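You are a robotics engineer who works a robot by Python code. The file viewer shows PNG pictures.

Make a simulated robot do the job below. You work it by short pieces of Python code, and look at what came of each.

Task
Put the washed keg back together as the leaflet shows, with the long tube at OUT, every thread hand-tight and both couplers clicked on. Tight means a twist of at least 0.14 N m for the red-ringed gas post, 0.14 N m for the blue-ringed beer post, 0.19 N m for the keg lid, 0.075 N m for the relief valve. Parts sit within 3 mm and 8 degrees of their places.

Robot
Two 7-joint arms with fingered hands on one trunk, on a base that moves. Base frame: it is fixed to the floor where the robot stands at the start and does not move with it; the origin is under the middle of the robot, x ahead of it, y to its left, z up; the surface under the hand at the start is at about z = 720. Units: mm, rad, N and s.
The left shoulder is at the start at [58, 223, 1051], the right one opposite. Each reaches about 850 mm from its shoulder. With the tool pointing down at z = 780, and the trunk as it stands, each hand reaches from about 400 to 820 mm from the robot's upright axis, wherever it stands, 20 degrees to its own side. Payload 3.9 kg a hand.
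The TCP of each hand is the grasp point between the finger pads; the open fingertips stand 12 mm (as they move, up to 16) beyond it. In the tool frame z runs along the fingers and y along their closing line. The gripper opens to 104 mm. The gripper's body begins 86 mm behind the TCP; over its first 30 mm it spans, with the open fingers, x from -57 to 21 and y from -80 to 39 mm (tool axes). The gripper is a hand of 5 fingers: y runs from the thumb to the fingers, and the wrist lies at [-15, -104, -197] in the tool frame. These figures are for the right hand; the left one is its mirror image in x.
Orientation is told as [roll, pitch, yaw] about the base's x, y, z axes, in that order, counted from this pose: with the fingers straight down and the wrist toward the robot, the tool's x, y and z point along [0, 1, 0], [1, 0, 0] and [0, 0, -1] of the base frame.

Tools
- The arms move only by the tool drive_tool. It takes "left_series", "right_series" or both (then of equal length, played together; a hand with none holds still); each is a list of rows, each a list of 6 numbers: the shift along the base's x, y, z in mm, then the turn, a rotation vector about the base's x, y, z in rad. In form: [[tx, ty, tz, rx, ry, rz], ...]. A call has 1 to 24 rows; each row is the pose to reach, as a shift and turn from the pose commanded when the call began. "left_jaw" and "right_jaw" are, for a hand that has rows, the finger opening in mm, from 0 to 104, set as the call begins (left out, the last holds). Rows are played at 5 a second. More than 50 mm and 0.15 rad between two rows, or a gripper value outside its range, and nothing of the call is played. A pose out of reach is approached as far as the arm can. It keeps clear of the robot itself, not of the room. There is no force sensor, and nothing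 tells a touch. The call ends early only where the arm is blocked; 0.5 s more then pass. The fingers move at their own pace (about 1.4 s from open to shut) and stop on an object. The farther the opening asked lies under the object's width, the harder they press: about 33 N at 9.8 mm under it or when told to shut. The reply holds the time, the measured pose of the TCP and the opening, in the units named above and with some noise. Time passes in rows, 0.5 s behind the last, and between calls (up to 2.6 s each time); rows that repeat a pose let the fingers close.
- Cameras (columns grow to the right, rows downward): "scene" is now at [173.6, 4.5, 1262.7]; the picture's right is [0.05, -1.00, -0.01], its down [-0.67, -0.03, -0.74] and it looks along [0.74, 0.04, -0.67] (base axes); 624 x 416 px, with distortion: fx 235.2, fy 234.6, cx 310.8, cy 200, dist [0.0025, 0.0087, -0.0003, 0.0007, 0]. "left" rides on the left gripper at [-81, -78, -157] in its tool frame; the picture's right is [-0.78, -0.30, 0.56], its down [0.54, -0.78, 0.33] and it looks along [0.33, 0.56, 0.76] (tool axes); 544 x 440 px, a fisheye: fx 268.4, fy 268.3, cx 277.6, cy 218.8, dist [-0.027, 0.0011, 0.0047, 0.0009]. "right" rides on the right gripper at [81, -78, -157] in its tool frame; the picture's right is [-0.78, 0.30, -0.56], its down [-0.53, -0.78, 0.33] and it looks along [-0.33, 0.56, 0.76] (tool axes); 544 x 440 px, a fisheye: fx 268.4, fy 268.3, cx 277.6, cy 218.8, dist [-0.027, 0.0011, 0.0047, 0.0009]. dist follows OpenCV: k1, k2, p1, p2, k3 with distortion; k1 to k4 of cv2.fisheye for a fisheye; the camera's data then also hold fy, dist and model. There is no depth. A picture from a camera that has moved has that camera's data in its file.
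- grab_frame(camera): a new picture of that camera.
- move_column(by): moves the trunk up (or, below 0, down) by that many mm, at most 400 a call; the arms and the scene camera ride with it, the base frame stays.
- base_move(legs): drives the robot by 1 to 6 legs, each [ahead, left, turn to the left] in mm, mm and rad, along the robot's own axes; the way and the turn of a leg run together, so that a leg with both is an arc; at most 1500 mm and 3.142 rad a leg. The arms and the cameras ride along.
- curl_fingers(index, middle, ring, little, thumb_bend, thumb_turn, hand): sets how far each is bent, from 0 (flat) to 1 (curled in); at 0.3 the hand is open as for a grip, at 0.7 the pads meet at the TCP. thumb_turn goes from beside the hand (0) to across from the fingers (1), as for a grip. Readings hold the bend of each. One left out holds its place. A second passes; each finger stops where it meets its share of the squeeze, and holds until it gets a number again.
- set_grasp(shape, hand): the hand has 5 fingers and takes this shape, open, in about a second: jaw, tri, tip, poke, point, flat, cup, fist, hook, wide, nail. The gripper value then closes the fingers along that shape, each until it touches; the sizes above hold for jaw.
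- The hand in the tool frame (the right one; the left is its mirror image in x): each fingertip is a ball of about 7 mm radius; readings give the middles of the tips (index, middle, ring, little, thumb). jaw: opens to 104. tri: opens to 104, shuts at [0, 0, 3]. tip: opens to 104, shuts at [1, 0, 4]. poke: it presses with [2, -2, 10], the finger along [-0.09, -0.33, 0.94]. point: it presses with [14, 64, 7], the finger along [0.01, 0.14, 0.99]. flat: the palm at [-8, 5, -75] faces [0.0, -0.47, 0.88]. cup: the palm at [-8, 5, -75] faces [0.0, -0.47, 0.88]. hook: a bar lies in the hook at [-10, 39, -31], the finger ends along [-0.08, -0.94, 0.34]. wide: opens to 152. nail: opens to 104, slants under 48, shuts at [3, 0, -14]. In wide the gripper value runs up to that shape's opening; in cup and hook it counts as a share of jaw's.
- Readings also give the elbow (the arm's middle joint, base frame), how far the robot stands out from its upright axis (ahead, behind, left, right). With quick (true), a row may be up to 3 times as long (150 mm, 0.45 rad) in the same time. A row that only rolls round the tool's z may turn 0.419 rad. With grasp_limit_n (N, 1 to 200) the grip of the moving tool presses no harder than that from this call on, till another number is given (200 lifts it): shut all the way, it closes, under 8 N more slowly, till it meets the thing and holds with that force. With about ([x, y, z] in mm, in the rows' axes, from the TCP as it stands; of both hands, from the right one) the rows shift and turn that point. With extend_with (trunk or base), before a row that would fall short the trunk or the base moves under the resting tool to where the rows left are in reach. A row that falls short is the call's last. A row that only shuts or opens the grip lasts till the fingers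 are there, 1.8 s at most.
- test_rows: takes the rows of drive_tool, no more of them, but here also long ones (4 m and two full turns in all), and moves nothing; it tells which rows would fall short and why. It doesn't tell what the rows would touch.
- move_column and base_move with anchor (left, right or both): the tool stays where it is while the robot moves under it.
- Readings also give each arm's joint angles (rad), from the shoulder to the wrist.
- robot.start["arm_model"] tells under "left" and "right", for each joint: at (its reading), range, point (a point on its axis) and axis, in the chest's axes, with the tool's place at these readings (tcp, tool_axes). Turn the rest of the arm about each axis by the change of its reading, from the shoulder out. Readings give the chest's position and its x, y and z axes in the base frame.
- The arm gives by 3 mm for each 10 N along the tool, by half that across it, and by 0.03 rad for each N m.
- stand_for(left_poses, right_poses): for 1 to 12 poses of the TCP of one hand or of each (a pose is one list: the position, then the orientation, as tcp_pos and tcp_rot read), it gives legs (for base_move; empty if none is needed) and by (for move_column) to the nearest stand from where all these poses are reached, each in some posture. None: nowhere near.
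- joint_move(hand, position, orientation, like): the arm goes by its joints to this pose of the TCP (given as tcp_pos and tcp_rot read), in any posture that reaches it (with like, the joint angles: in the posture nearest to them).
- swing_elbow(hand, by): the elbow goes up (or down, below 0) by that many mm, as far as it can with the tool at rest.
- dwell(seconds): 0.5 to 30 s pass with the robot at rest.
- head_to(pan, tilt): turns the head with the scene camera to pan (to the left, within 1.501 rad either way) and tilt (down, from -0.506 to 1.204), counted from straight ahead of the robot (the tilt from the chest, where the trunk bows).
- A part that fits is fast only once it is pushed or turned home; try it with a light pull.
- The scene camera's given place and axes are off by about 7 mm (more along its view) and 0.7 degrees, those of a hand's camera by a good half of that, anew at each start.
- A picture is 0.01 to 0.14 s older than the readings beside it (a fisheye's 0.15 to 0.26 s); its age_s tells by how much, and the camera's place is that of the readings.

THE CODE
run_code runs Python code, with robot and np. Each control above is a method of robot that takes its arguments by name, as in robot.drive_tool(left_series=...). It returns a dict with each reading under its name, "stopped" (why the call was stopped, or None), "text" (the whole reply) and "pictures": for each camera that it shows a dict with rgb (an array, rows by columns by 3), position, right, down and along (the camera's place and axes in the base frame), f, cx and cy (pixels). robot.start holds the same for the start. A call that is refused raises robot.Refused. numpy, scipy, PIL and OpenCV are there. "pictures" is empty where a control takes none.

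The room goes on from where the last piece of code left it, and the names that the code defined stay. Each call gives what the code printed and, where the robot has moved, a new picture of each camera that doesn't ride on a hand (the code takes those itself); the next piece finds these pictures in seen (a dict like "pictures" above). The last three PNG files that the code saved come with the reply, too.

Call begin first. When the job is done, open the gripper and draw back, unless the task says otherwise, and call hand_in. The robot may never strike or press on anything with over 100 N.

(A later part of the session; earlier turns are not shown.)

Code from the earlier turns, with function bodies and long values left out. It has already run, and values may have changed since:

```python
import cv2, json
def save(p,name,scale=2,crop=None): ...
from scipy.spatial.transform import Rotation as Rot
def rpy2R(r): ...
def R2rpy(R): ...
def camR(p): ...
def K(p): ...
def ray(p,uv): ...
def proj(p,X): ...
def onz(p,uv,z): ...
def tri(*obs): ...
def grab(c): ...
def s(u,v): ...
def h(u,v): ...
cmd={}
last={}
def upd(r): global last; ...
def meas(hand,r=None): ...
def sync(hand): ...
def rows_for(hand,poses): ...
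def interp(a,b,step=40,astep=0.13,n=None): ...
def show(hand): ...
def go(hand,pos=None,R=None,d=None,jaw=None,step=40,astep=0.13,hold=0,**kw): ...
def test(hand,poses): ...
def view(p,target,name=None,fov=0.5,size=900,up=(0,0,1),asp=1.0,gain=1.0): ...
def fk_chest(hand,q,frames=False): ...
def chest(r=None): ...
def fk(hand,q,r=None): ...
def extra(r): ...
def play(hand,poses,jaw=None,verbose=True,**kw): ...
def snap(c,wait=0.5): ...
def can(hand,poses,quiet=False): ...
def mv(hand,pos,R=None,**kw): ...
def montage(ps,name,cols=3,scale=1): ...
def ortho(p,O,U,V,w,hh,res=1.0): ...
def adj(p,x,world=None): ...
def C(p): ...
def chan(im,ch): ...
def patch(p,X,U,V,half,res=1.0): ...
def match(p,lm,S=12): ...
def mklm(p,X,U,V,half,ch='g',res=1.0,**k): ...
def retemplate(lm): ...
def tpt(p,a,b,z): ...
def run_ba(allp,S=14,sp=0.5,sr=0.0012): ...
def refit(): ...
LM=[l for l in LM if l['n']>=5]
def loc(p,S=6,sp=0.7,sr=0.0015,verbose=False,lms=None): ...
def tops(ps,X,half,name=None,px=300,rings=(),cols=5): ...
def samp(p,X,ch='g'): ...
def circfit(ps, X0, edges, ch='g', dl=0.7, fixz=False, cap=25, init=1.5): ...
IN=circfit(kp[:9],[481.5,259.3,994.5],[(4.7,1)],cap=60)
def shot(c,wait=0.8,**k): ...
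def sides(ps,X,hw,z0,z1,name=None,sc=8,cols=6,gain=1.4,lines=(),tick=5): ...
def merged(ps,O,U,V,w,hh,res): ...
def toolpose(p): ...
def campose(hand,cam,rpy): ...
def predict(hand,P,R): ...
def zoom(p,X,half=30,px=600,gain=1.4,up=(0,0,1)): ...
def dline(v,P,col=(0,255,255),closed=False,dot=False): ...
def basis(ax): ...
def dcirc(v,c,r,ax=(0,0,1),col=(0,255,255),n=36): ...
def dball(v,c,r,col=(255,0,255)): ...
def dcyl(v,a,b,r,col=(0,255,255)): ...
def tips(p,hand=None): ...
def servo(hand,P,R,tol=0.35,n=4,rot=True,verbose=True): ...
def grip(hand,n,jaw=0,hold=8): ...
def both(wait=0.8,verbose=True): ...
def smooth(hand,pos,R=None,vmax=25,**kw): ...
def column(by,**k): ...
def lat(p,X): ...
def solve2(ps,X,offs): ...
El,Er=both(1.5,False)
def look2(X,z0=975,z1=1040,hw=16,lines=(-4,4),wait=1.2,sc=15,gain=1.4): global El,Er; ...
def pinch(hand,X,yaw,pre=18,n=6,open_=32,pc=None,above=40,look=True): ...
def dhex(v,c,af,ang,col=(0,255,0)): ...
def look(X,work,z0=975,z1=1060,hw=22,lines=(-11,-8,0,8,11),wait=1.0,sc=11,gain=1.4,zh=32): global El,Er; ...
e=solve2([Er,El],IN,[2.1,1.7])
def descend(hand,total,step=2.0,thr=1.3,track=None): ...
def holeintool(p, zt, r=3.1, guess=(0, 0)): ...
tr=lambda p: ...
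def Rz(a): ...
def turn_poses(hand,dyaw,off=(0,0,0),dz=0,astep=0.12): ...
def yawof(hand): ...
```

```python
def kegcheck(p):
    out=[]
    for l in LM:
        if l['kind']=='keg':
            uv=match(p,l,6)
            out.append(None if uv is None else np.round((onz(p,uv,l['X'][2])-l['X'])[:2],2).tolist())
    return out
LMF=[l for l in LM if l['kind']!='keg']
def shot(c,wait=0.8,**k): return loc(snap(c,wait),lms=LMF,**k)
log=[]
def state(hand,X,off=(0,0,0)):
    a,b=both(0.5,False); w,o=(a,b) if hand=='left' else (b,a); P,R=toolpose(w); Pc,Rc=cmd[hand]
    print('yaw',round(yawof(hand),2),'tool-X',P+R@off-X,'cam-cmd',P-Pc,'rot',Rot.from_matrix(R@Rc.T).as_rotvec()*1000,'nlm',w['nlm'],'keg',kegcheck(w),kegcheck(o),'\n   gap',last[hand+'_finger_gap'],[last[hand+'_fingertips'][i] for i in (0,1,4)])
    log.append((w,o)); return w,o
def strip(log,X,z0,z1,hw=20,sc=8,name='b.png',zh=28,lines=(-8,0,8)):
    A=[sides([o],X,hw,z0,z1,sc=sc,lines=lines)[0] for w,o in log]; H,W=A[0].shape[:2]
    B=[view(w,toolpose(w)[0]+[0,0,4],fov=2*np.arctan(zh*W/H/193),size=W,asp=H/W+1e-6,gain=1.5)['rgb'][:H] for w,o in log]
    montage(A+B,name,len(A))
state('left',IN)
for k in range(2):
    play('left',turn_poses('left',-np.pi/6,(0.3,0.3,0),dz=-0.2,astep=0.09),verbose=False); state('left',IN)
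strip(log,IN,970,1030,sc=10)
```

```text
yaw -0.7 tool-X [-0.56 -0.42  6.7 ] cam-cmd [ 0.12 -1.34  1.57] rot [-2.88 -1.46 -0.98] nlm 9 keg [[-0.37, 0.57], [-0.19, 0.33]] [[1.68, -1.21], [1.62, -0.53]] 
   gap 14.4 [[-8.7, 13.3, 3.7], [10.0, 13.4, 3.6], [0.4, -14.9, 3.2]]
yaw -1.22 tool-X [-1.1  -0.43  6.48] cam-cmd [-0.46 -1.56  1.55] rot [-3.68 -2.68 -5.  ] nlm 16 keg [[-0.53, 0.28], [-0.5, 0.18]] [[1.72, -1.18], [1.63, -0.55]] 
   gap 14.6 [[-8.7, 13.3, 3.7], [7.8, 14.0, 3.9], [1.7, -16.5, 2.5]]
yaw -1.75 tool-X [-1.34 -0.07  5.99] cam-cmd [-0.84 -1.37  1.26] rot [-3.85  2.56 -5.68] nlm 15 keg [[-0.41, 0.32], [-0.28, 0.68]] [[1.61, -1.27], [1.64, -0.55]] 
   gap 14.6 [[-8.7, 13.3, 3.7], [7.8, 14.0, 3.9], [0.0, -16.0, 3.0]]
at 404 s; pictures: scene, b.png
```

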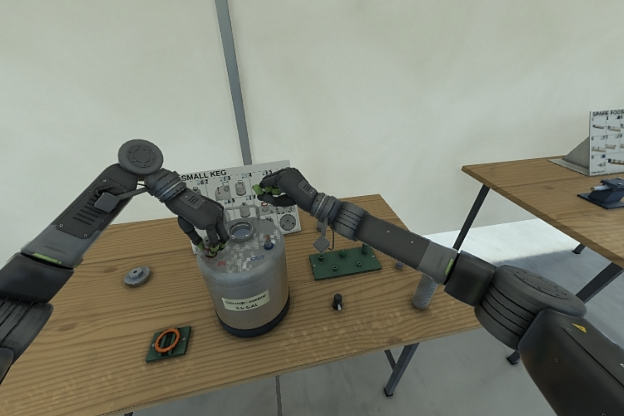

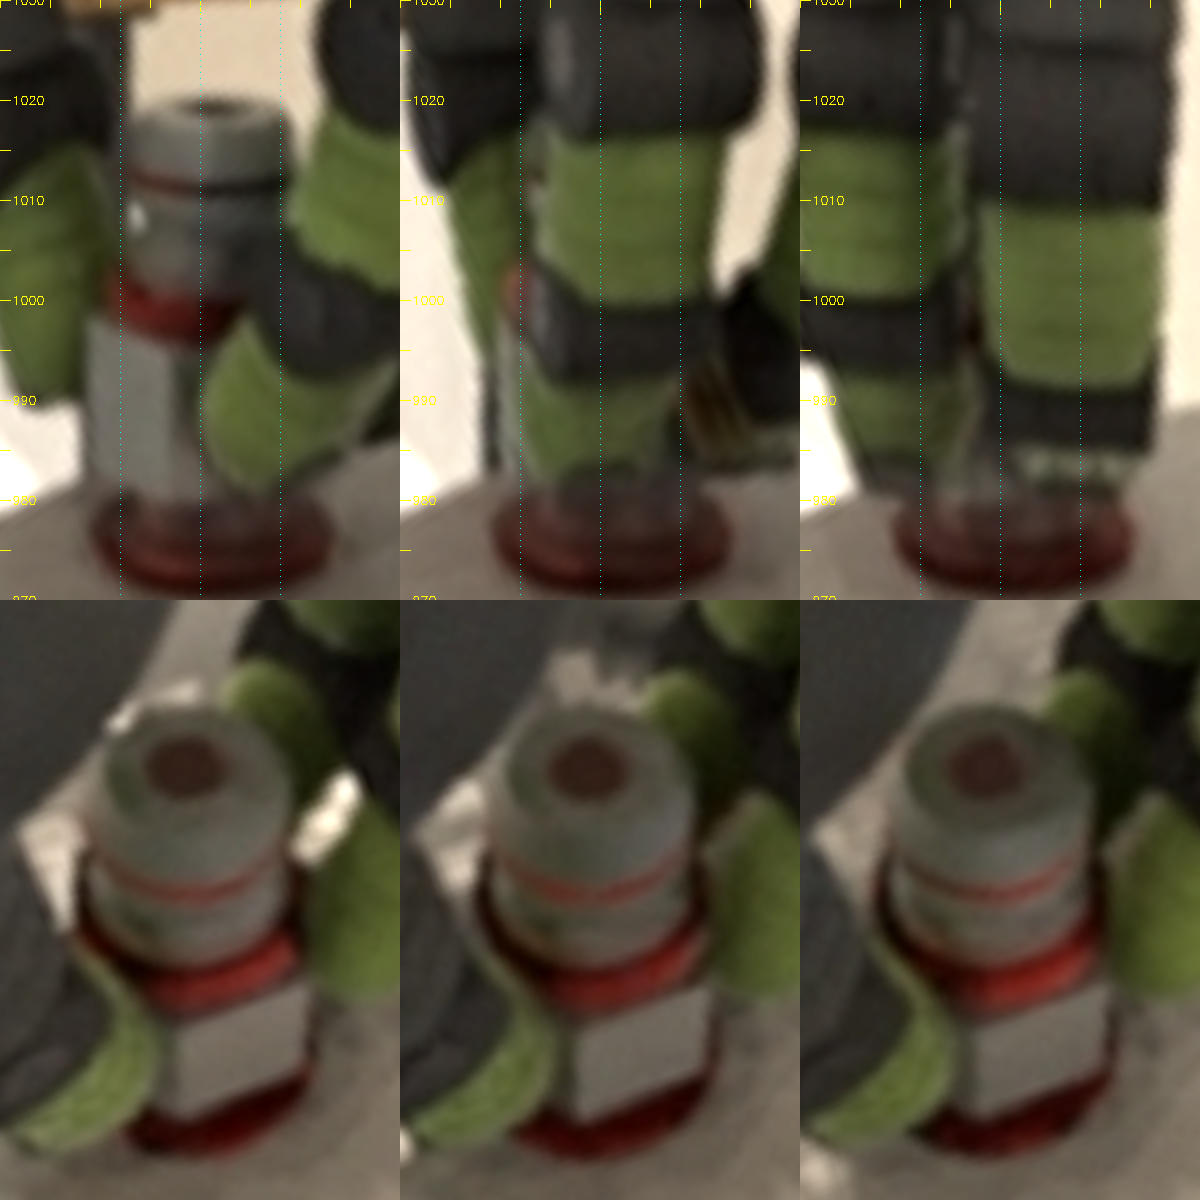

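```python
def shot(c,wait=0.8,**k): return loc(snap(c,wait),**k)
def kegcheck(p):
    q=dict(p); q.pop('loc'); q=loc(q,lms=LMF,sp=1.0); out=[]
    for l in LM:
        if l['kind']=='keg':
            uv=match(q,l,6)
            out.append(None if uv is None else np.round((onz(q,uv,l['X'][2])-l['X'])[:2],1).tolist())
    return out
def recenter(hand,X,z,off=(0,0,0),tol=0.4,n=3):
    for i in range(n+1):
        p=shot(hand,0.5); P,R=toolpose(p); e=np.r_[X[:2],z]-(P+R@np.array(off,float))
        if np.linalg.norm(e)<tol or i==n: break
        go(hand,d=e,verbose=False)
    print('recenter e',e); return p
go('left',jaw=34,hold=3,verbose=False)
play('left',turn_poses('left',2*np.pi/3,dz=0.5,astep=0.14),verbose=False)
recenter('left',IN,996.5,(0.2,0,0))
log=[]; state('left',IN)
strip(log,IN,970,1030,sc=12); montage(log[0],'a.png',2,1.5)
```

```text
recenter e [ 0.19  0.07 -0.28]
yaw 0.35 tool-X [-0.1  -0.33  5.92] cam-cmd [-0.08 -0.64  0.31] rot [ 1.1  -1.85 -2.74] nlm 46 keg [[-0.1, 0.0], [-0.1, -0.1]] [[1.3, 0.2], [1.1, 0.7]] 
   gap 33.7 [[-10.2, 24.0, 3.5], [8.7, 23.9, 4.0], [0.3, -24.9, 3.3]]
at 411 s; pictures: scene, b.png, a.png
```

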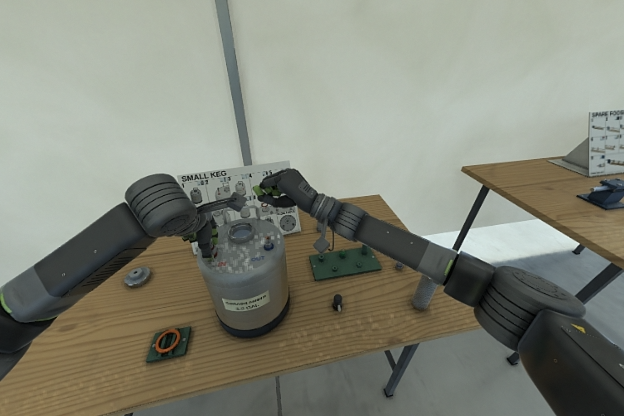

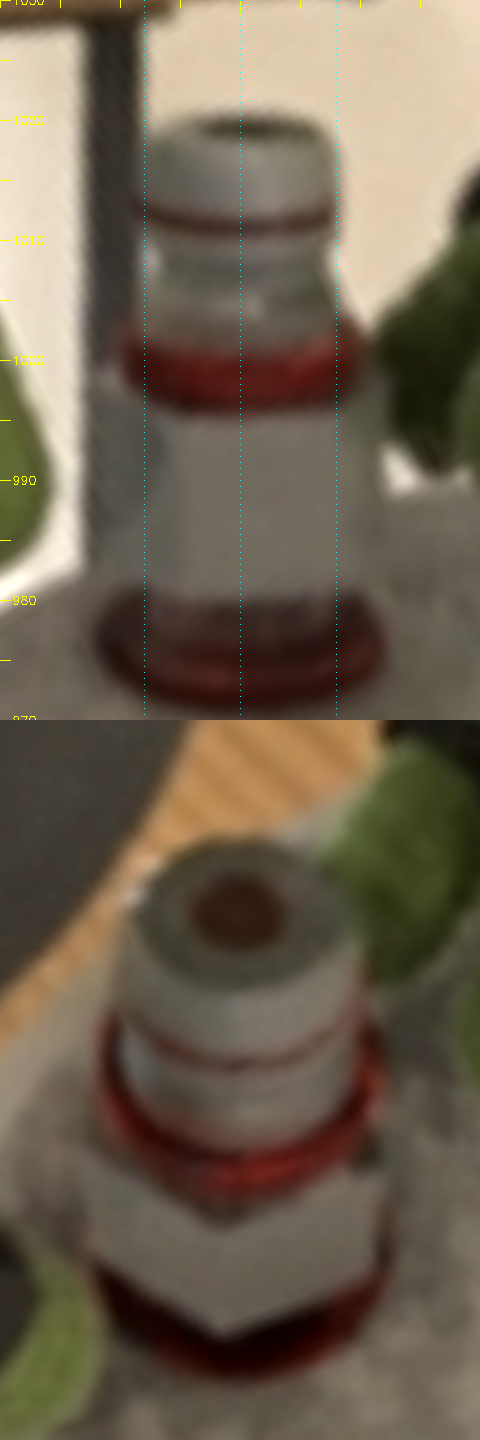

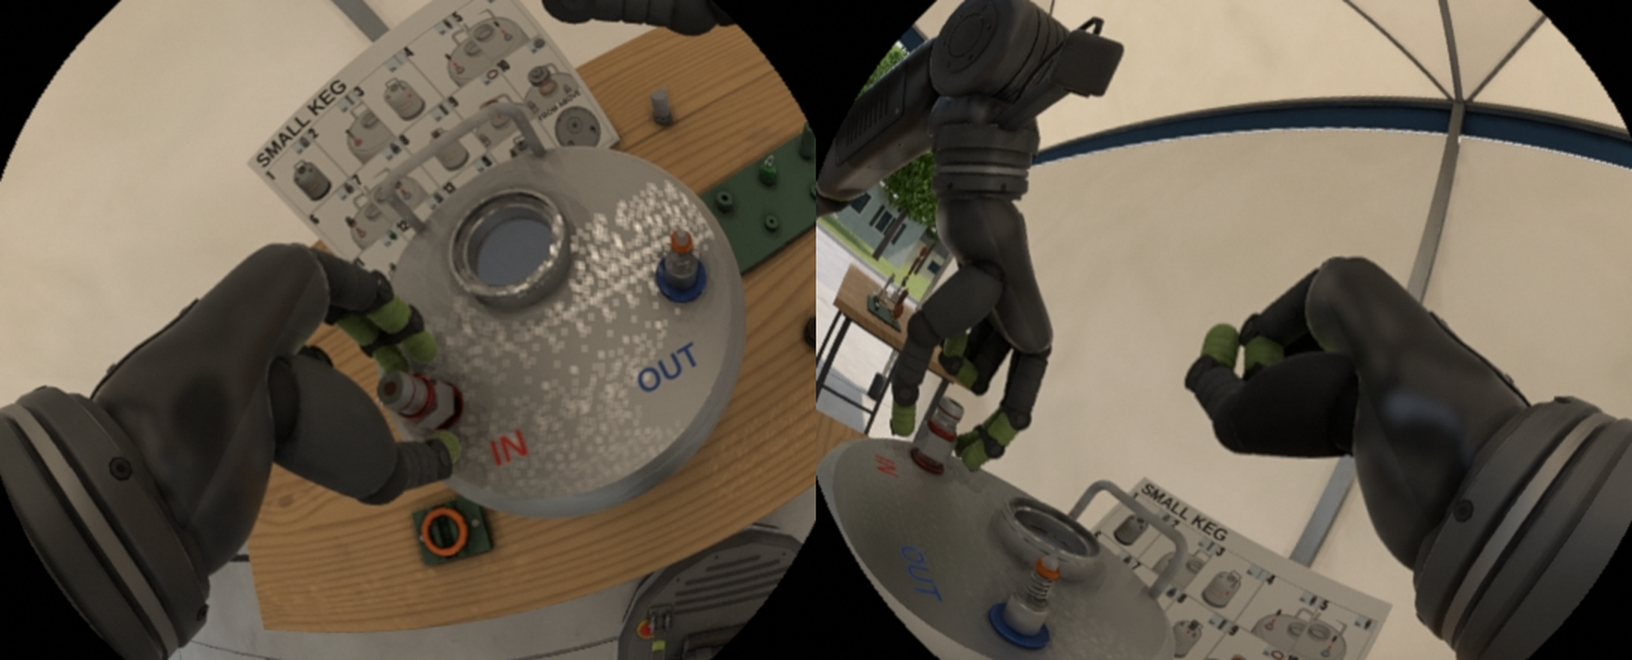

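```python
def stroke(hand,X,z,ang=2*np.pi/3,n=14,dz=-0.6,open_=34,off=(0.2,0,0),parts=2,pre=-0.4,astep=0.1,back=True,rec=None):
    grip(hand,n,hold=6)
    if pre: go(hand,d=[0,0,pre],verbose=False)
    for k in range(parts):
        play(hand,turn_poses(hand,-ang/parts,off,dz=dz/parts,astep=astep),verbose=False); state(hand,X,off)
    if not back: return
    go(hand,jaw=open_,hold=3,verbose=False)
    play(hand,turn_poses(hand,ang,off,dz=0.5,astep=0.14),verbose=False)
    recenter(hand,X,z,off); state(hand,X,off)
for i in range(2): stroke('left',IN,996.0-0.6*i)
strip(log,IN,970,1030,sc=7,hw=17)
```

```text
gap 13.5 [[-9.4, 12.8, 4.3], [9.5, 15.5, 5.1], [24.3, -4.9, -65.0], [36.5, -6.7, -69.6], [-0.3, -15.6, 2.6]] [0.65, 0.64, 1.0, 1.0, 0.64, 1.0]
yaw -0.7 tool-X [-0.49 -1.17  5.36] cam-cmd [-0.4  -1.68  0.44] rot [ 1.53 -3.51 -4.29] nlm 11 keg [[-0.6, 0.6], [-0.4, 0.5]] [[1.3, 0.2], [1.1, 0.8]] 
   gap 13.9 [[-8.2, 12.5, 4.0], [8.5, 14.4, 4.2], [0.0, -16.3, 2.8]]
yaw -1.75 tool-X [-1.07 -0.35  4.88] cam-cmd [-0.97 -0.85  0.26] rot [-3.15  5.73 -6.61] nlm 17 keg [[-0.0, -0.1], [0.2, 0.2]] [[1.4, 0.3], [1.2, 0.8]] 
   gap 13.6 [[-9.3, 12.5, 3.7], [8.5, 14.4, 4.2], [0.0, -16.3, 2.8]]
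recenter e [ 0.6  -0.67 -0.52]
yaw 0.35 tool-X [-0.61  0.63  5.6 ] cam-cmd [-0.59 -0.84  0.21] rot [-1.05  2.32 -4.24] nlm 46 keg [[-0.1, 0.0], [-0.0, -0.1]] [[1.3, 0.2], [1.1, 0.7]] 
   gap 34.6 [[-10.2, 24.3, 3.7], [8.5, 23.1, 4.7], [-1.1, -25.3, 4.1]]
gap 17.9 [[-9.2, 13.7, 3.1], [8.8, 14.3, 2.7], [24.6, -5.9, -63.2], [36.4, -6.7, -69.1], [-0.5, -15.9, 3.6]] [0.65, 0.64, 1.0, 1.0, 0.63, 1.0]
yaw -0.7 tool-X [-0.52  0.06  4.89] cam-cmd [-0.5 -1.4  0.2] rot [-1.58  1.63 -5.78] nlm 11 keg [[-0.7, 0.7], [-0.5, 0.6]] [[1.3, 0.2], [1.1, 0.8]] 
   gap 15.7 [[-8.7, 12.3, 2.7], [9.1, 13.7, 3.5], [-0.5, -15.9, 3.6]]
yaw -1.75 tool-X [-0.51  0.25  4.51] cam-cmd [-0.48 -1.22  0.12] rot [-6.08  3.81 -1.42] nlm 17 keg [[0.1, -0.2], [0.1, 0.0]] [[1.2, 0.1], [1.1, 0.7]] 
   gap 16.0 [[-8.7, 12.3, 2.7], [9.1, 13.7, 3.5], [-0.5, -15.9, 3.6]]
recenter e [-0.38  0.57 -0.08]
yaw 0.35 tool-X [ 0.38 -0.67  4.52] cam-cmd [ 0.08 -1.24 -0.  ] rot [-1.98  1.67 -3.28] nlm 44 keg [[-0.1, 0.0], [-0.1, -0.1]] [[1.3, 0.2], [1.2, 0.8]] 
   gap 34.5 [[-9.3, 24.0, 4.6], [9.1, 24.5, 4.1], [0.0, -27.0, 2.7]]
at 447 s; pictures: scene, b.png
```

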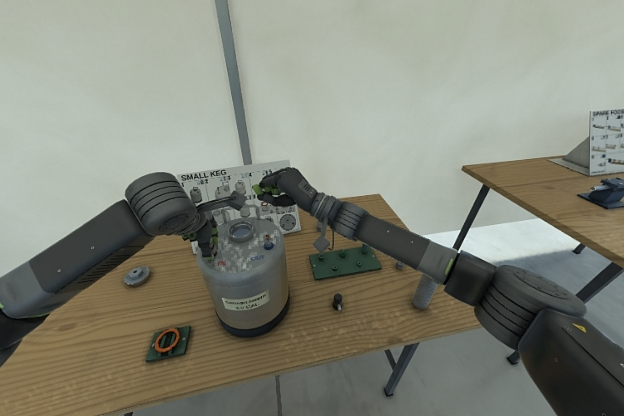

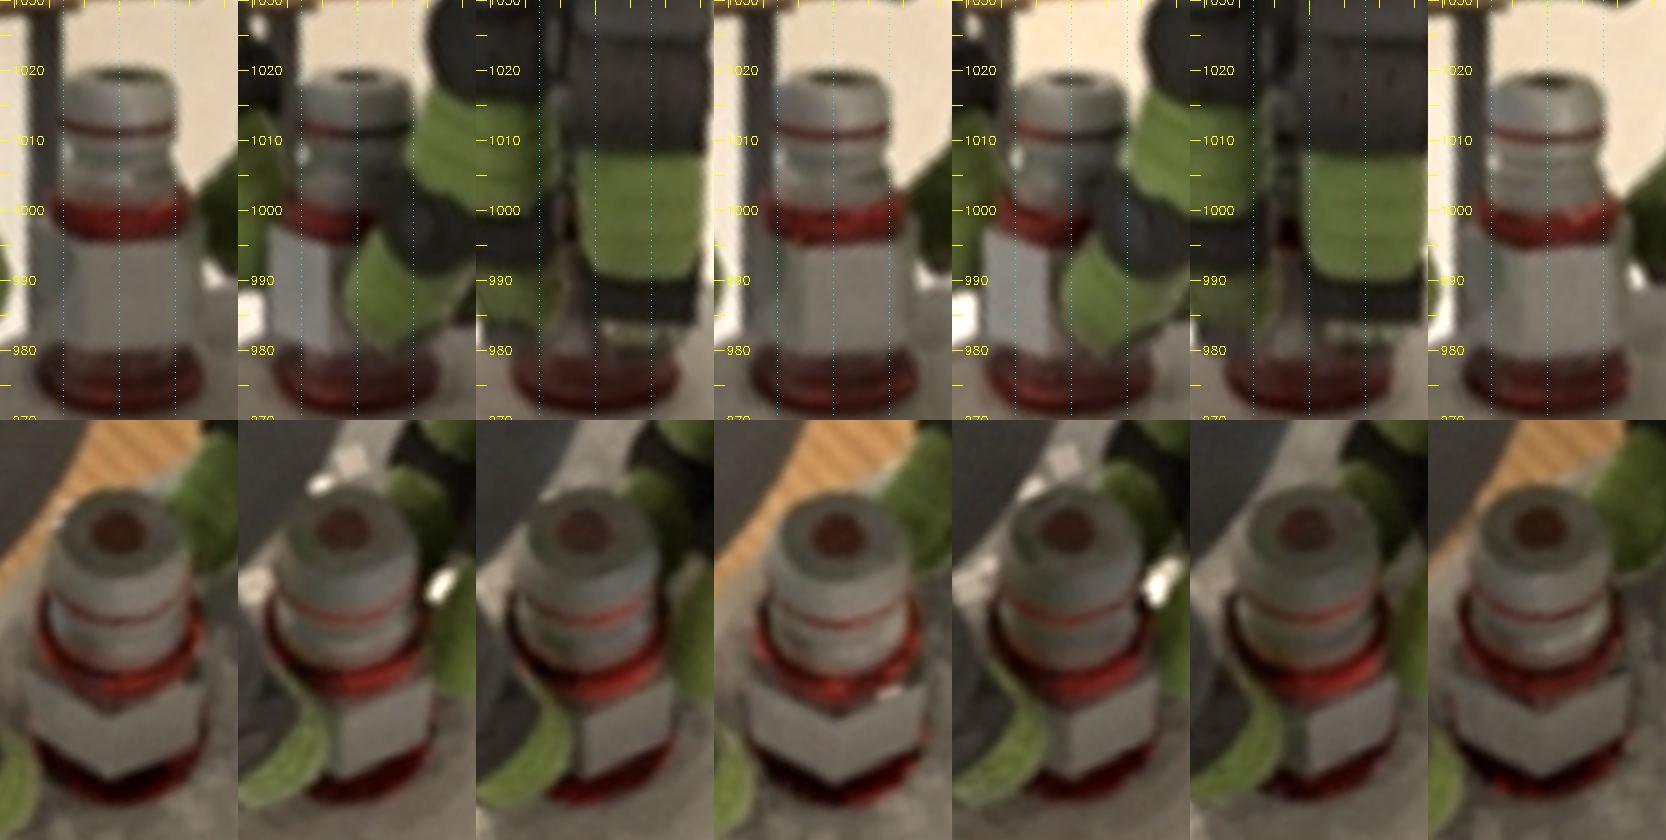

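```python
def sidepatch(o,X,hw,z0,z1,res=0.2):
    d=np.array(X,float)-o['position']; d[2]=0; d/=np.linalg.norm(d); Uu=np.array([d[1],-d[0],0])
    return ortho(o,np.array([X[0],X[1],z1])-hw*Uu,Uu,np.array([0,0,-1.]),2*hw+1e-6,z1-z0+1e-6,res).astype(np.float32)
def shift(o,ref,X,hw,z0,z1,S=6,res=0.2):
    o=dict(o,position=ref['position'],right=ref['right'],down=ref['down'],along=ref['along']) if o.get('same') else o
    T=sidepatch(ref,X,hw,z0,z1,res); I=sidepatch(o,X,hw+2,z0-S,z1+S,res)
    m=cv2.matchTemplate(I,T,cv2.TM_CCOEFF_NORMED); _,mx,_,(a,b)=cv2.minMaxLoc(m)
    if 0<b<m.shape[0]-1: b=b+0.5*(m[b-1,a]-m[b+1,a])/(m[b-1,a]-2*mx+m[b+1,a])
    return round(S-b*res,2),round(a*res-2,2),round(mx,2)
REF=log[0][1]
def height(o): return shift(o,REF,IN,6,1008,1022)[0]-shift(o,REF,IN,14,970,975.5,S=2)[0]
print([round(height(log[i][1]),2) for i in (0,3,6)])
log=[]
zz=995.2
for i,ang in enumerate((2.40,2.18,2.18)):
    zz-=0.3; stroke('left',IN,zz,ang=ang,parts=1,dz=-0.4,pre=-0.3); print('HEIGHT',round(height(log[-1][1]),2))
strip(log,IN,970,1030,sc=8,hw=17)
```

```text
[np.float32(0.0), np.float32(-0.37), np.float32(-0.82)]
gap 15.2 [[-9.0, 11.9, 2.8], [8.8, 15.1, 3.8], [24.4, -5.5, -64.6], [36.2, -5.9, -69.5], [0.1, -15.5, 3.1]] [0.66, 0.64, 1.0, 1.0, 0.64, 1.0]
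yaw -2.05 tool-X [-1.15  1.05  3.49] cam-cmd [-1.45  0.48 -0.33] rot [-4.06  6.2   1.6 ] nlm 10 keg [None, None] [[1.3, 0.2], [1.1, 0.7]] 
   gap 14.6 [[-9.2, 12.2, 3.3], [8.8, 15.1, 3.8], [0.1, -15.5, 3.1]]
recenter e [ 0.17 -0.58 -0.25]
yaw 0.35 tool-X [-0.2   0.49  4.27] cam-cmd [-0.12 -0.62 -0.02] rot [ 2.11  1.18 -2.25] nlm 43 keg [[-0.1, 0.0], [-0.1, -0.1]] [[1.4, 0.2], [1.2, 0.8]] 
   gap 33.5 [[-9.2, 23.8, 3.7], [9.1, 24.0, 4.7], [0.6, -24.6, 2.8]]
HEIGHT -1.4
gap 15.2 [[-9.7, 14.8, 3.7], [9.4, 15.4, 4.9], [24.7, -4.5, -65.2], [37.4, -4.7, -70.0], [0.1, -16.2, 3.1]] [0.63, 0.63, 1.0, 1.0, 0.64, 1.0]
yaw -1.83 tool-X [-0.69  0.    3.24] cam-cmd [-0.62 -1.1  -0.34] rot [-4.38  4.61 -3.37] nlm 15 keg [[-0.2, 0.0], None] [[1.3, 0.2], [1.2, 0.8]] 
   gap 15.2 [[-9.1, 13.2, 3.6], [7.4, 14.9, 4.9], [0.1, -16.2, 3.1]]
recenter e [-0.45 -0.12 -0.48]
yaw 0.35 tool-X [0.45 0.17 4.19] cam-cmd [ 0.19 -1.    0.41] rot [ 0.73  2.61 -4.73] nlm 41 keg [[0.0, 0.0], [-0.0, -0.1]] [[1.4, 0.2], [1.2, 0.8]] 
   gap 33.9 [[-9.5, 23.9, 3.8], [9.3, 24.2, 3.8], [0.3, -25.1, 3.5]]
HEIGHT -1.86
gap 16.6 [[-8.6, 13.5, 3.2], [8.3, 15.0, 4.6], [24.9, -5.1, -65.2], [37.2, -6.6, -70.1], [-1.6, -15.6, 3.1]] [0.65, 0.64, 1.0, 1.0, 0.63, 1.0]
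yaw -1.83 tool-X [-0.98  0.32  3.4 ] cam-cmd [-1.24 -0.84  0.32] rot [-3.03  5.75 -6.12] nlm 15 keg [[-0.2, 0.1], None] [[1.3, 0.2], [1.2, 0.8]] 
   gap 16.1 [[-8.6, 13.5, 3.2], [8.3, 15.0, 4.6], [-0.6, -16.5, 1.8]]
recenter e [0.41 0.44 0.04]
yaw 0.35 tool-X [-0.38 -0.37  3.38] cam-cmd [ 0.62 -1.47 -0.69] rot [ 2.31  0.83 -4.96] nlm 42 keg [[-0.0, 0.0], [-0.1, -0.1]] [[1.3, 0.2], [1.1, 0.8]] 
   gap 33.0 [[-9.5, 23.8, 4.6], [8.8, 23.9, 4.2], [0.5, -24.5, 3.7]]
HEIGHT -2.39
at 502 s; pictures: scene, b.png
```

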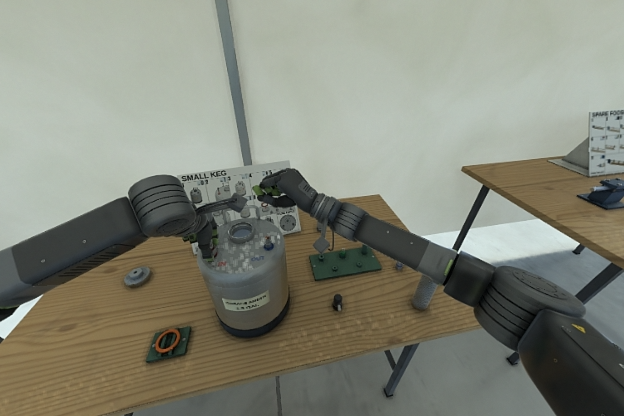

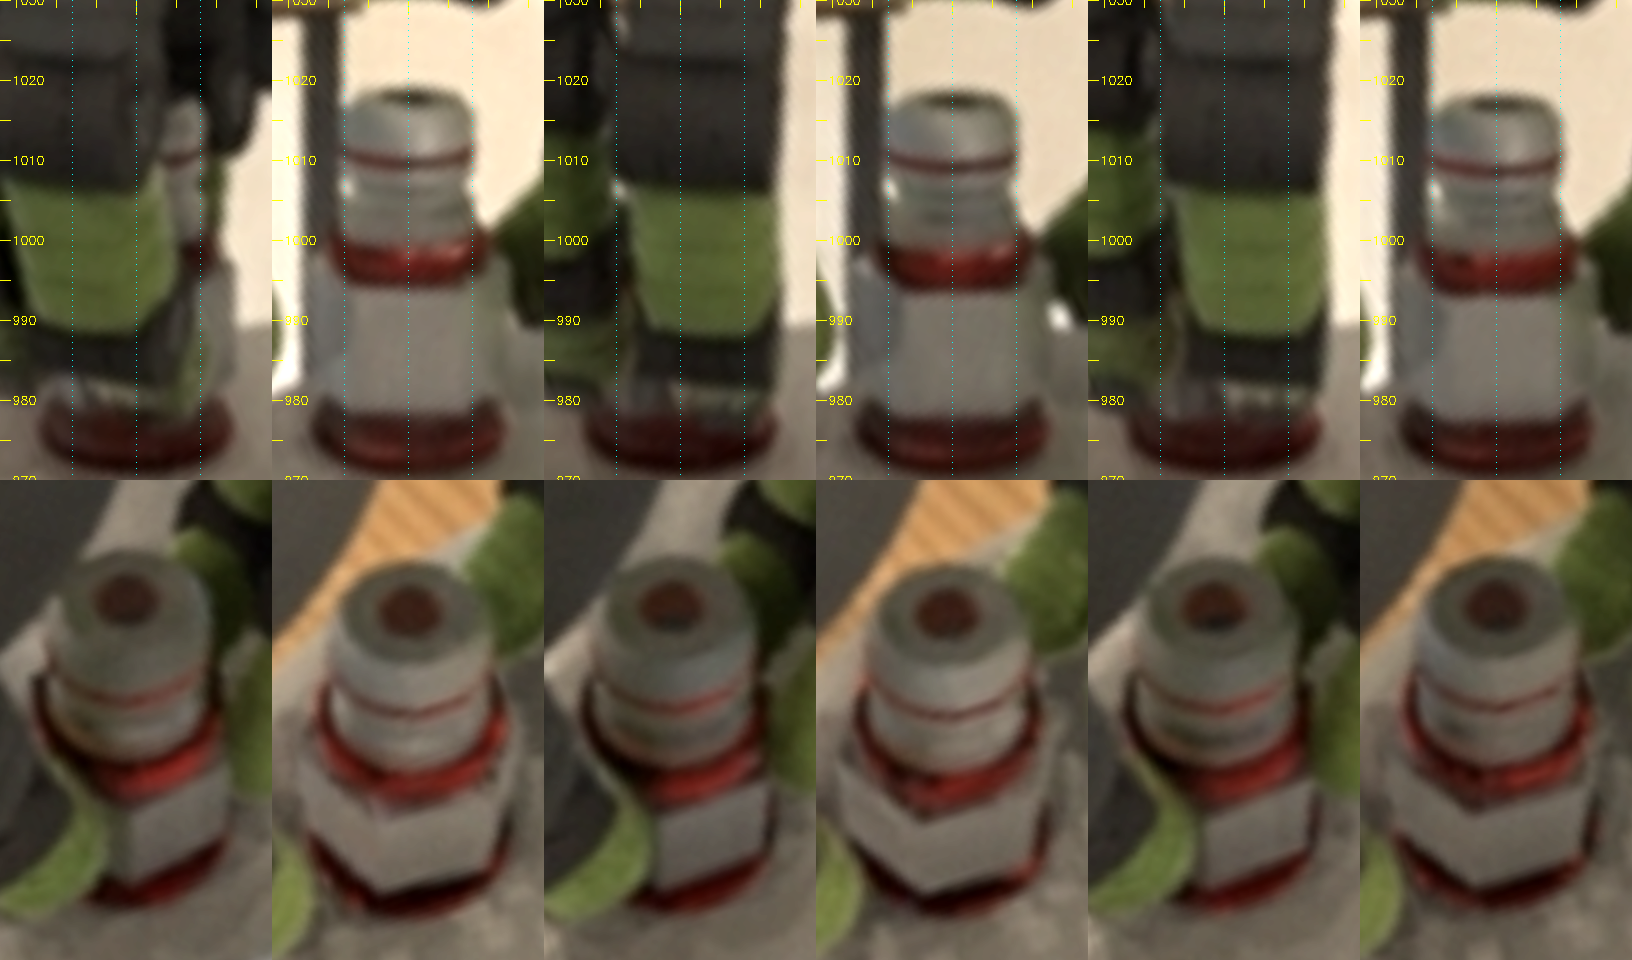

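```python
h0=height(log[-1][1]); log=[]
for i in range(4):
    zz-=0.45; stroke('left',IN,zz,ang=2.18,parts=1,dz=-0.45,pre=-0.2); h1=height(log[-1][1]); print('HEIGHT',round(h1,2))
    if h0-h1<0.33: break
    h0=h1
strip(log,IN,970,1030,sc=6,hw=17)
```

```text
gap 16.6 [[-8.9, 14.3, 3.5], [8.0, 16.3, 3.7], [25.1, -5.5, -65.8], [35.9, -6.4, -70.9], [-0.3, -16.0, 2.8]] [0.64, 0.63, 1.0, 1.0, 0.63, 1.0]
yaw -1.83 tool-X [-1.43  0.21  2.77] cam-cmd [-0.43 -0.88 -0.65] rot [ 0.81  4.2  -4.3 ] nlm 16 keg [[-0.3, -0.1], None] [[1.2, -0.1], [0.9, 0.7]] 
   gap 15.7 [[-9.1, 11.8, 3.0], [10.1, 14.8, 4.2], [-0.3, -15.8, 2.8]]
recenter e [ 0.12 -0.05  0.33]
yaw 0.35 tool-X [-0.1   0.05  2.71] cam-cmd [ 0.87 -1.33 -0.32] rot [ 0.28 -2.21 -4.57] nlm 42 keg [[-0.0, -0.0], [-0.0, -0.1]] [[1.3, -0.2], [0.8, 0.6]] 
   gap 32.9 [[-8.0, 23.6, 4.6], [9.3, 24.5, 4.4], [0.4, -24.8, 3.0]]
HEIGHT -3.02
gap 13.6 [[-9.8, 12.3, 4.4], [8.5, 14.9, 3.3], [24.7, -4.3, -64.9], [36.5, -6.2, -70.2], [-1.0, -15.7, 2.4]] [0.65, 0.64, 1.0, 1.0, 0.64, 1.0]
yaw -1.83 tool-X [-1.45  0.34  2.07] cam-cmd [-0.47 -1.03 -0.31] rot [-3.18  4.65 -3.53] nlm 15 keg [[-0.2, 0.0], None] [[1.2, -0.2], [0.9, 0.7]] 
   gap 13.2 [[-9.2, 12.3, 4.2], [8.5, 14.9, 3.3], [0.6, -15.6, 2.9]]
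recenter e [-0.28  0.05 -0.27]
yaw 0.35 tool-X [ 0.34 -0.18  2.48] cam-cmd [-0.06 -0.18  0.16] rot [ 1.68  2.58 -4.36] nlm 42 keg [[-0.0, 0.1], [-0.0, -0.1]] [[1.3, -0.1], [0.8, 0.7]] 
   gap 33.2 [[-8.5, 24.2, 4.4], [8.8, 23.5, 3.9], [-0.1, -25.3, 3.1]]
HEIGHT -3.45
gap 14.2 [[-7.1, 13.2, 4.0], [7.6, 14.7, 4.7], [25.3, -4.6, -66.2], [36.1, -6.4, -71.3], [-0.3, -15.9, 2.5]] [0.65, 0.64, 1.0, 1.0, 0.64, 1.0]
yaw -1.83 tool-X [-0.94 -0.32  1.56] cam-cmd [-1.34 -0.33 -0.12] rot [-0.91  6.06  0.96] nlm 16 keg [[-0.2, 0.1], None] [[1.3, -0.1], [0.9, 0.7]] 
   gap 15.1 [[-9.5, 12.0, 3.2], [8.6, 13.8, 3.5], [-0.3, -15.9, 2.5]]
recenter e [ 0.13 -0.17  0.26]
yaw 0.35 tool-X [-0.13  0.09  1.88] cam-cmd [-0.05 -1.21  0.42] rot [-2.65  0.84 -6.34] nlm 42 keg [[0.0, 0.0], [0.0, -0.1]] [[1.2, -0.3], [0.8, 0.7]] 
   gap 34.6 [[-8.2, 24.1, 3.9], [9.0, 24.3, 4.2], [0.0, -23.7, 2.4]]
HEIGHT -3.83
gap 18.2 [[-8.8, 15.4, 3.1], [9.3, 14.7, 3.7], [25.1, -7.4, -64.4], [35.9, -6.3, -69.0], [-0.8, -15.6, 3.4]] [0.65, 0.64, 1.0, 1.0, 0.63, 1.0]
yaw -1.83 tool-X [-1.1   0.47  1.21] cam-cmd [-1.01 -0.83  0.4 ] rot [-6.92  0.63 -5.83] nlm 15 keg [[-0.2, 0.1], None] [[1.3, -0.1], [0.9, 0.7]] 
   gap 16.0 [[-7.6, 13.9, 2.2], [9.3, 14.7, 3.7], [0.5, -16.1, 3.4]]
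recenter e [-0.13 -0.88  0.38]
yaw 0.35 tool-X [0.13 0.79 1.25] cam-cmd [-0.34 -0.65  0.12] rot [ 0.2  -1.93 -3.  ] nlm 42 keg [[-0.0, -0.0], [-0.0, -0.1]] [[1.3, -0.1], [0.8, 0.7]] 
   gap 33.8 [[-7.9, 24.2, 3.9], [8.6, 23.5, 4.3], [-0.2, -24.6, 2.4]]
HEIGHT -4.17
at 570 s; pictures: scene, b.png
```

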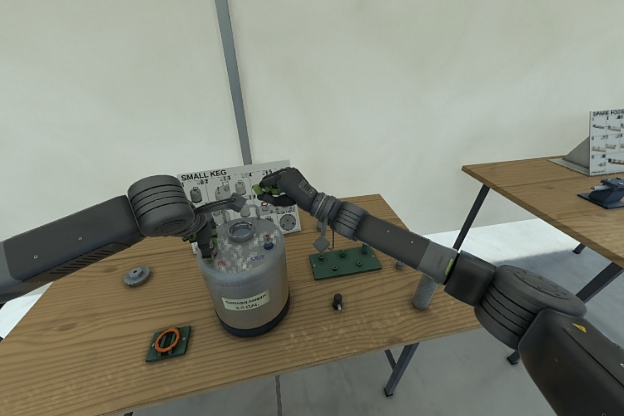

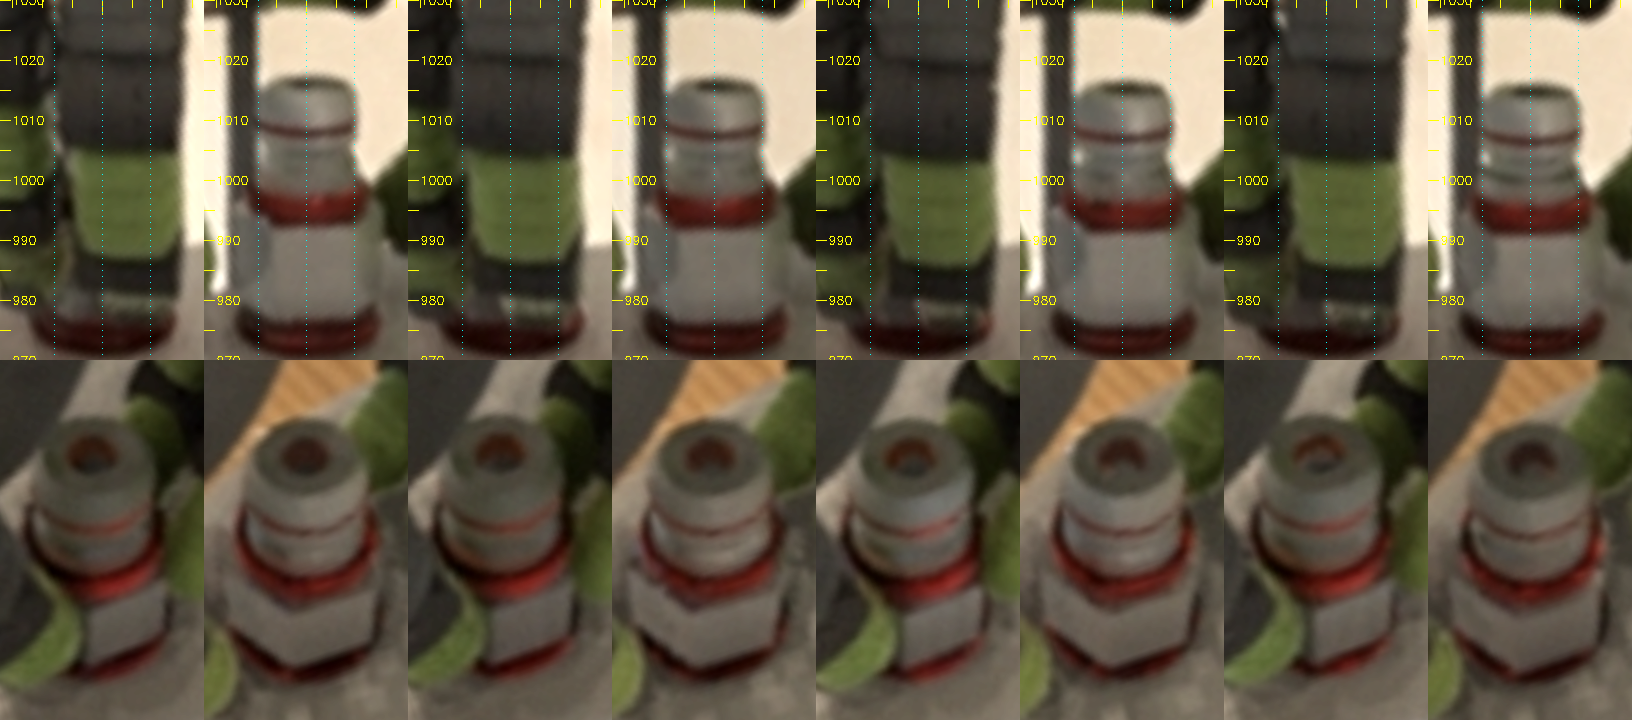

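```python
h0=height(log[-1][1]); log=[]
zz-=0.3; stroke('left',IN,zz,ang=2.1,parts=5,dz=-0.4,pre=-0.2); h1=height(log[-1][1]); print('HEIGHT',round(h1,2))
strip(log,IN,970,1030,sc=8,hw=17)
```

```text
gap 17.3 [[-8.6, 15.2, 2.7], [9.0, 15.2, 3.9], [24.7, -5.2, -64.9], [36.4, -5.5, -69.3], [-0.4, -15.8, 3.0]] [0.64, 0.64, 1.0, 1.0, 0.63, 1.0]
yaw -0.07 tool-X [0.41 0.42 0.82] cam-cmd [-0.05 -1.02 -0.03] rot [2.21 5.1  2.28] nlm 33 keg [[-0.1, 0.1], [-0.1, -0.0]] [[1.3, -0.1], [0.9, 0.7]] 
   gap 15.9 [[-8.5, 13.9, 2.3], [8.1, 14.5, 3.5], [-0.4, -15.8, 3.0]]
yaw -0.49 tool-X [0.12 0.   0.6 ] cam-cmd [-0.35 -1.44 -0.16] rot [-4.79  3.55 -2.52] nlm 16 keg [[-0.7, 0.7], [-0.7, 0.7]] [[1.2, -0.3], [0.9, 0.7]] 
   gap 16.5 [[-8.5, 13.9, 2.3], [8.7, 13.1, 4.4], [-0.4, -15.8, 3.0]]
yaw -0.91 tool-X [-0.04  0.13  0.48] cam-cmd [-0.5  -1.31 -0.21] rot [-2.21  3.79 -7.  ] nlm 9 keg [[-0.4, 0.3], [-0.5, 0.2]] [[1.3, -0.1], [0.9, 0.6]] 
   gap 16.7 [[-8.5, 13.9, 2.3], [8.7, 13.1, 4.4], [-0.4, -15.8, 3.0]]
yaw -1.33 tool-X [0.08 0.15 0.22] cam-cmd [-0.38 -1.29 -0.39] rot [-3.89  0.14 -6.23] nlm 20 keg [[-0.3, -0.1], [-0.2, 0.2]] [[1.3, -0.2], [0.9, 0.7]] 
   gap 16.3 [[-9.1, 14.2, 3.0], [8.7, 13.1, 4.4], [-0.4, -15.8, 3.0]]
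yaw -1.75 tool-X [-0.39  0.55  0.48] cam-cmd [-0.85 -0.89 -0.05] rot [-3.79  3.68 -2.78] nlm 17 keg [[0.1, -0.0], [0.3, -0.0]] [[1.3, -0.1], [0.9, 0.7]] 
   gap 16.2 [[-9.1, 14.2, 3.0], [9.3, 14.5, 4.2], [0.3, -16.3, 3.2]]
recenter e [ 0.19 -0.32 -0.01]
yaw 0.35 tool-X [-0.21  0.28  1.33] cam-cmd [ 0.04 -0.46 -0.82] rot [-1.37  0.73 -3.71] nlm 41 keg [[0.0, 0.0], [0.0, -0.0]] [[1.3, -0.1], [0.8, 0.7]] 
   gap 34.7 [[-8.9, 24.3, 4.1], [9.5, 24.3, 4.8], [-0.4, -25.3, 3.0]]
HEIGHT -4.48
at 591 s; pictures: scene, b.png
```

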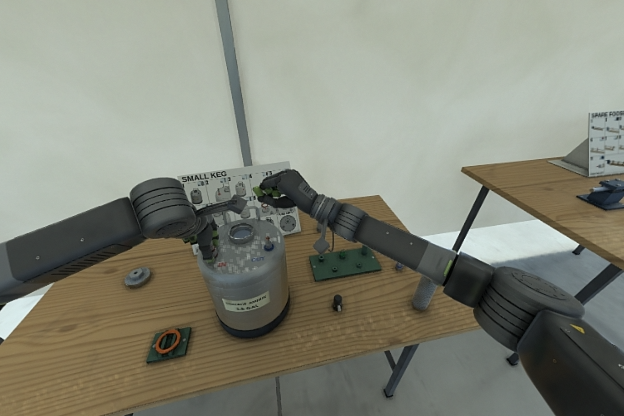

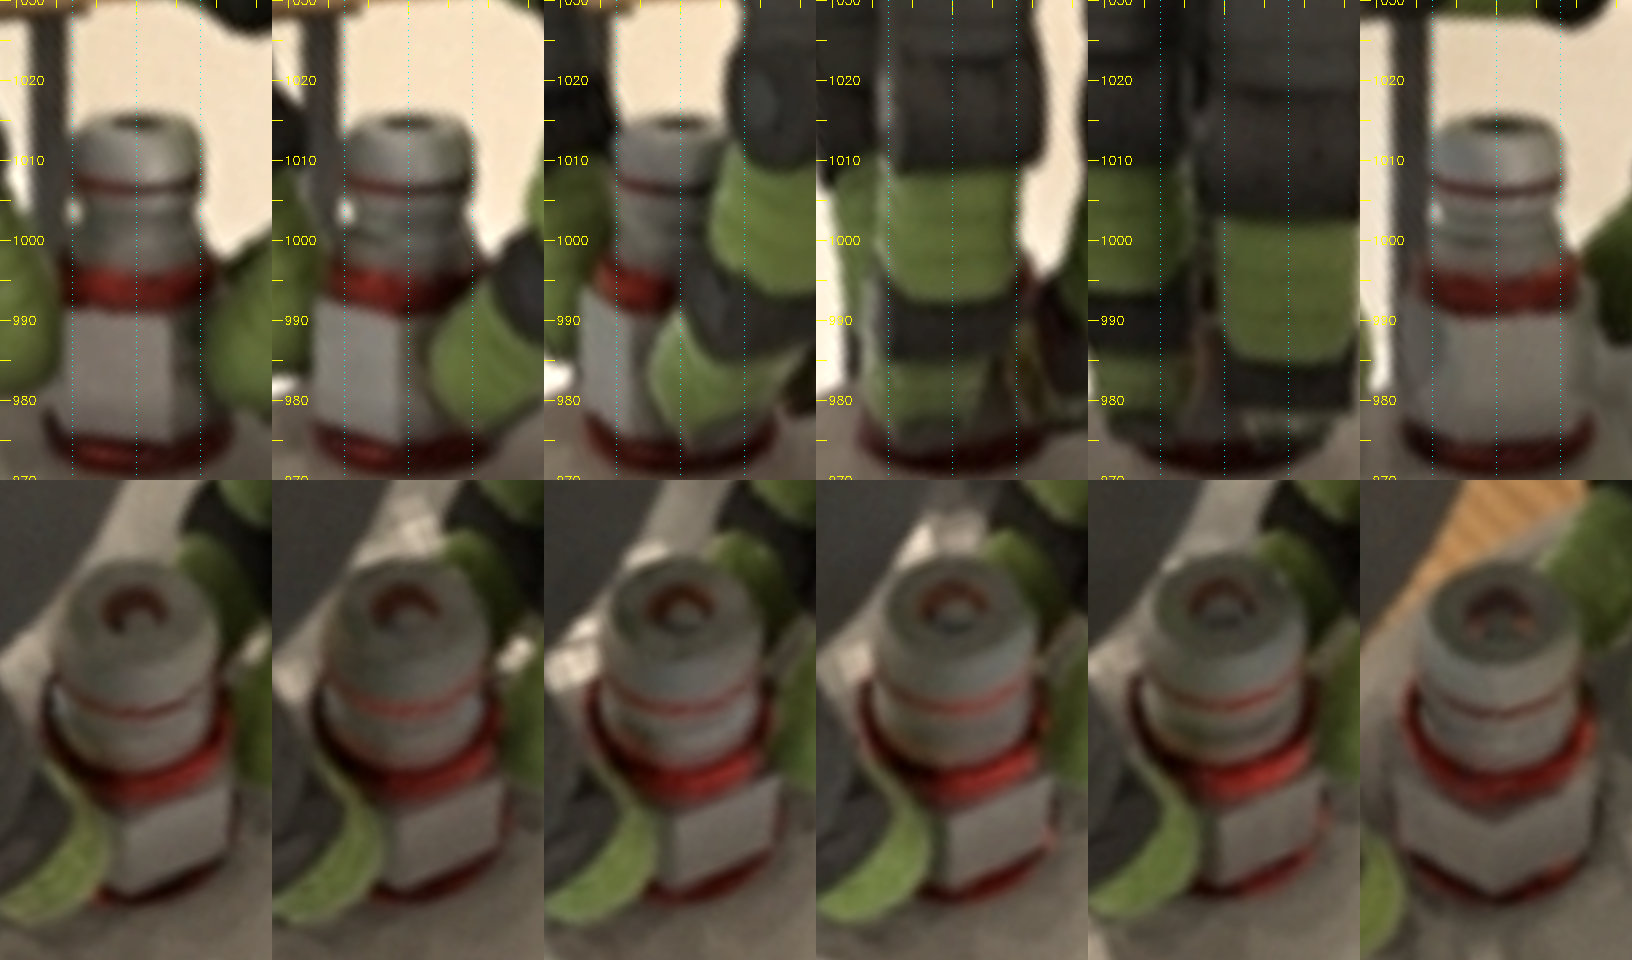

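```python
log=[]
zz-=0.2; stroke('left',IN,zz,ang=2.3,parts=5,dz=-0.4,pre=-0.1); h1=height(log[-1][1]); print('HEIGHT',round(h1,2))
strip(log,IN,970,1030,sc=8,hw=17)
```

```text
gap 16.3 [[-9.2, 14.3, 3.1], [9.6, 15.7, 3.7], [25.4, -6.1, -64.4], [37.1, -5.8, -70.8], [-1.0, -14.7, 3.2]] [0.65, 0.64, 1.0, 1.0, 0.64, 1.0]
yaw -0.11 tool-X [-0.57 -0.02  1.15] cam-cmd [-0.32 -0.77 -0.82] rot [ 0.47  3.48 -7.93] nlm 32 keg [[-0.1, 0.3], [-0.1, 0.1]] [[1.3, -0.2], [0.9, 0.7]] 
   gap 16.0 [[-9.2, 14.3, 3.1], [9.6, 15.7, 3.7], [-1.0, -14.7, 3.2]]
yaw -0.57 tool-X [-0.63 -0.04  0.96] cam-cmd [-0.38 -0.78 -0.93] rot [ 2.7  -2.67 -6.28] nlm 14 keg [[-0.6, 0.6], [-0.5, 0.6]] [[1.3, -0.1], [0.8, 0.6]] 
   gap 16.4 [[-9.0, 13.3, 2.9], [9.2, 15.0, 2.4], [-1.0, -14.7, 3.2]]
yaw -1.03 tool-X [-0.45  0.28  1.02] cam-cmd [-0.2  -0.46 -0.78] rot [ 1.49  1.08 -7.57] nlm 12 keg [[-0.8, 0.1], [-0.7, 0.1]] [[1.3, -0.1], [0.9, 0.7]] 
   gap 16.4 [[-9.0, 13.3, 2.9], [9.2, 15.0, 2.4], [-0.4, -15.7, 3.2]]
yaw -1.49 tool-X [-0.58  0.25  0.8 ] cam-cmd [-0.33 -0.5  -0.92] rot [-4.01 -1.15  2.59] nlm 18 keg [[-0.3, -0.1], [-0.1, -0.0]] [[1.3, -0.1], [0.9, 0.7]] 
   gap 15.8 [[-9.0, 12.6, 3.9], [9.2, 15.0, 2.4], [0.0, -16.2, 3.1]]
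yaw -1.95 tool-X [-0.26  0.84  0.67] cam-cmd [-0.01  0.1  -0.97] rot [-3.79  3.67 -4.04] nlm 16 keg [None, None] [[1.4, -0.2], [0.9, 0.7]] 
   gap 15.9 [[-9.0, 12.6, 3.9], [9.2, 15.0, 2.4], [-0.5, -15.2, 3.1]]
recenter e [-0.09 -0.05  0.52]
yaw 0.35 tool-X [0.07 0.08 0.63] cam-cmd [ 0.35 -1.25 -1.35] rot [-2.1  -0.09 -4.73] nlm 41 keg [[0.1, -0.1], [0.0, -0.1]] [[1.3, -0.2], [0.8, 0.6]] 
   gap 35.3 [[-7.6, 24.3, 4.1], [9.1, 24.2, 4.7], [0.1, -25.0, 3.0]]
HEIGHT -4.75
at 613 s; pictures: scene, b.png
```

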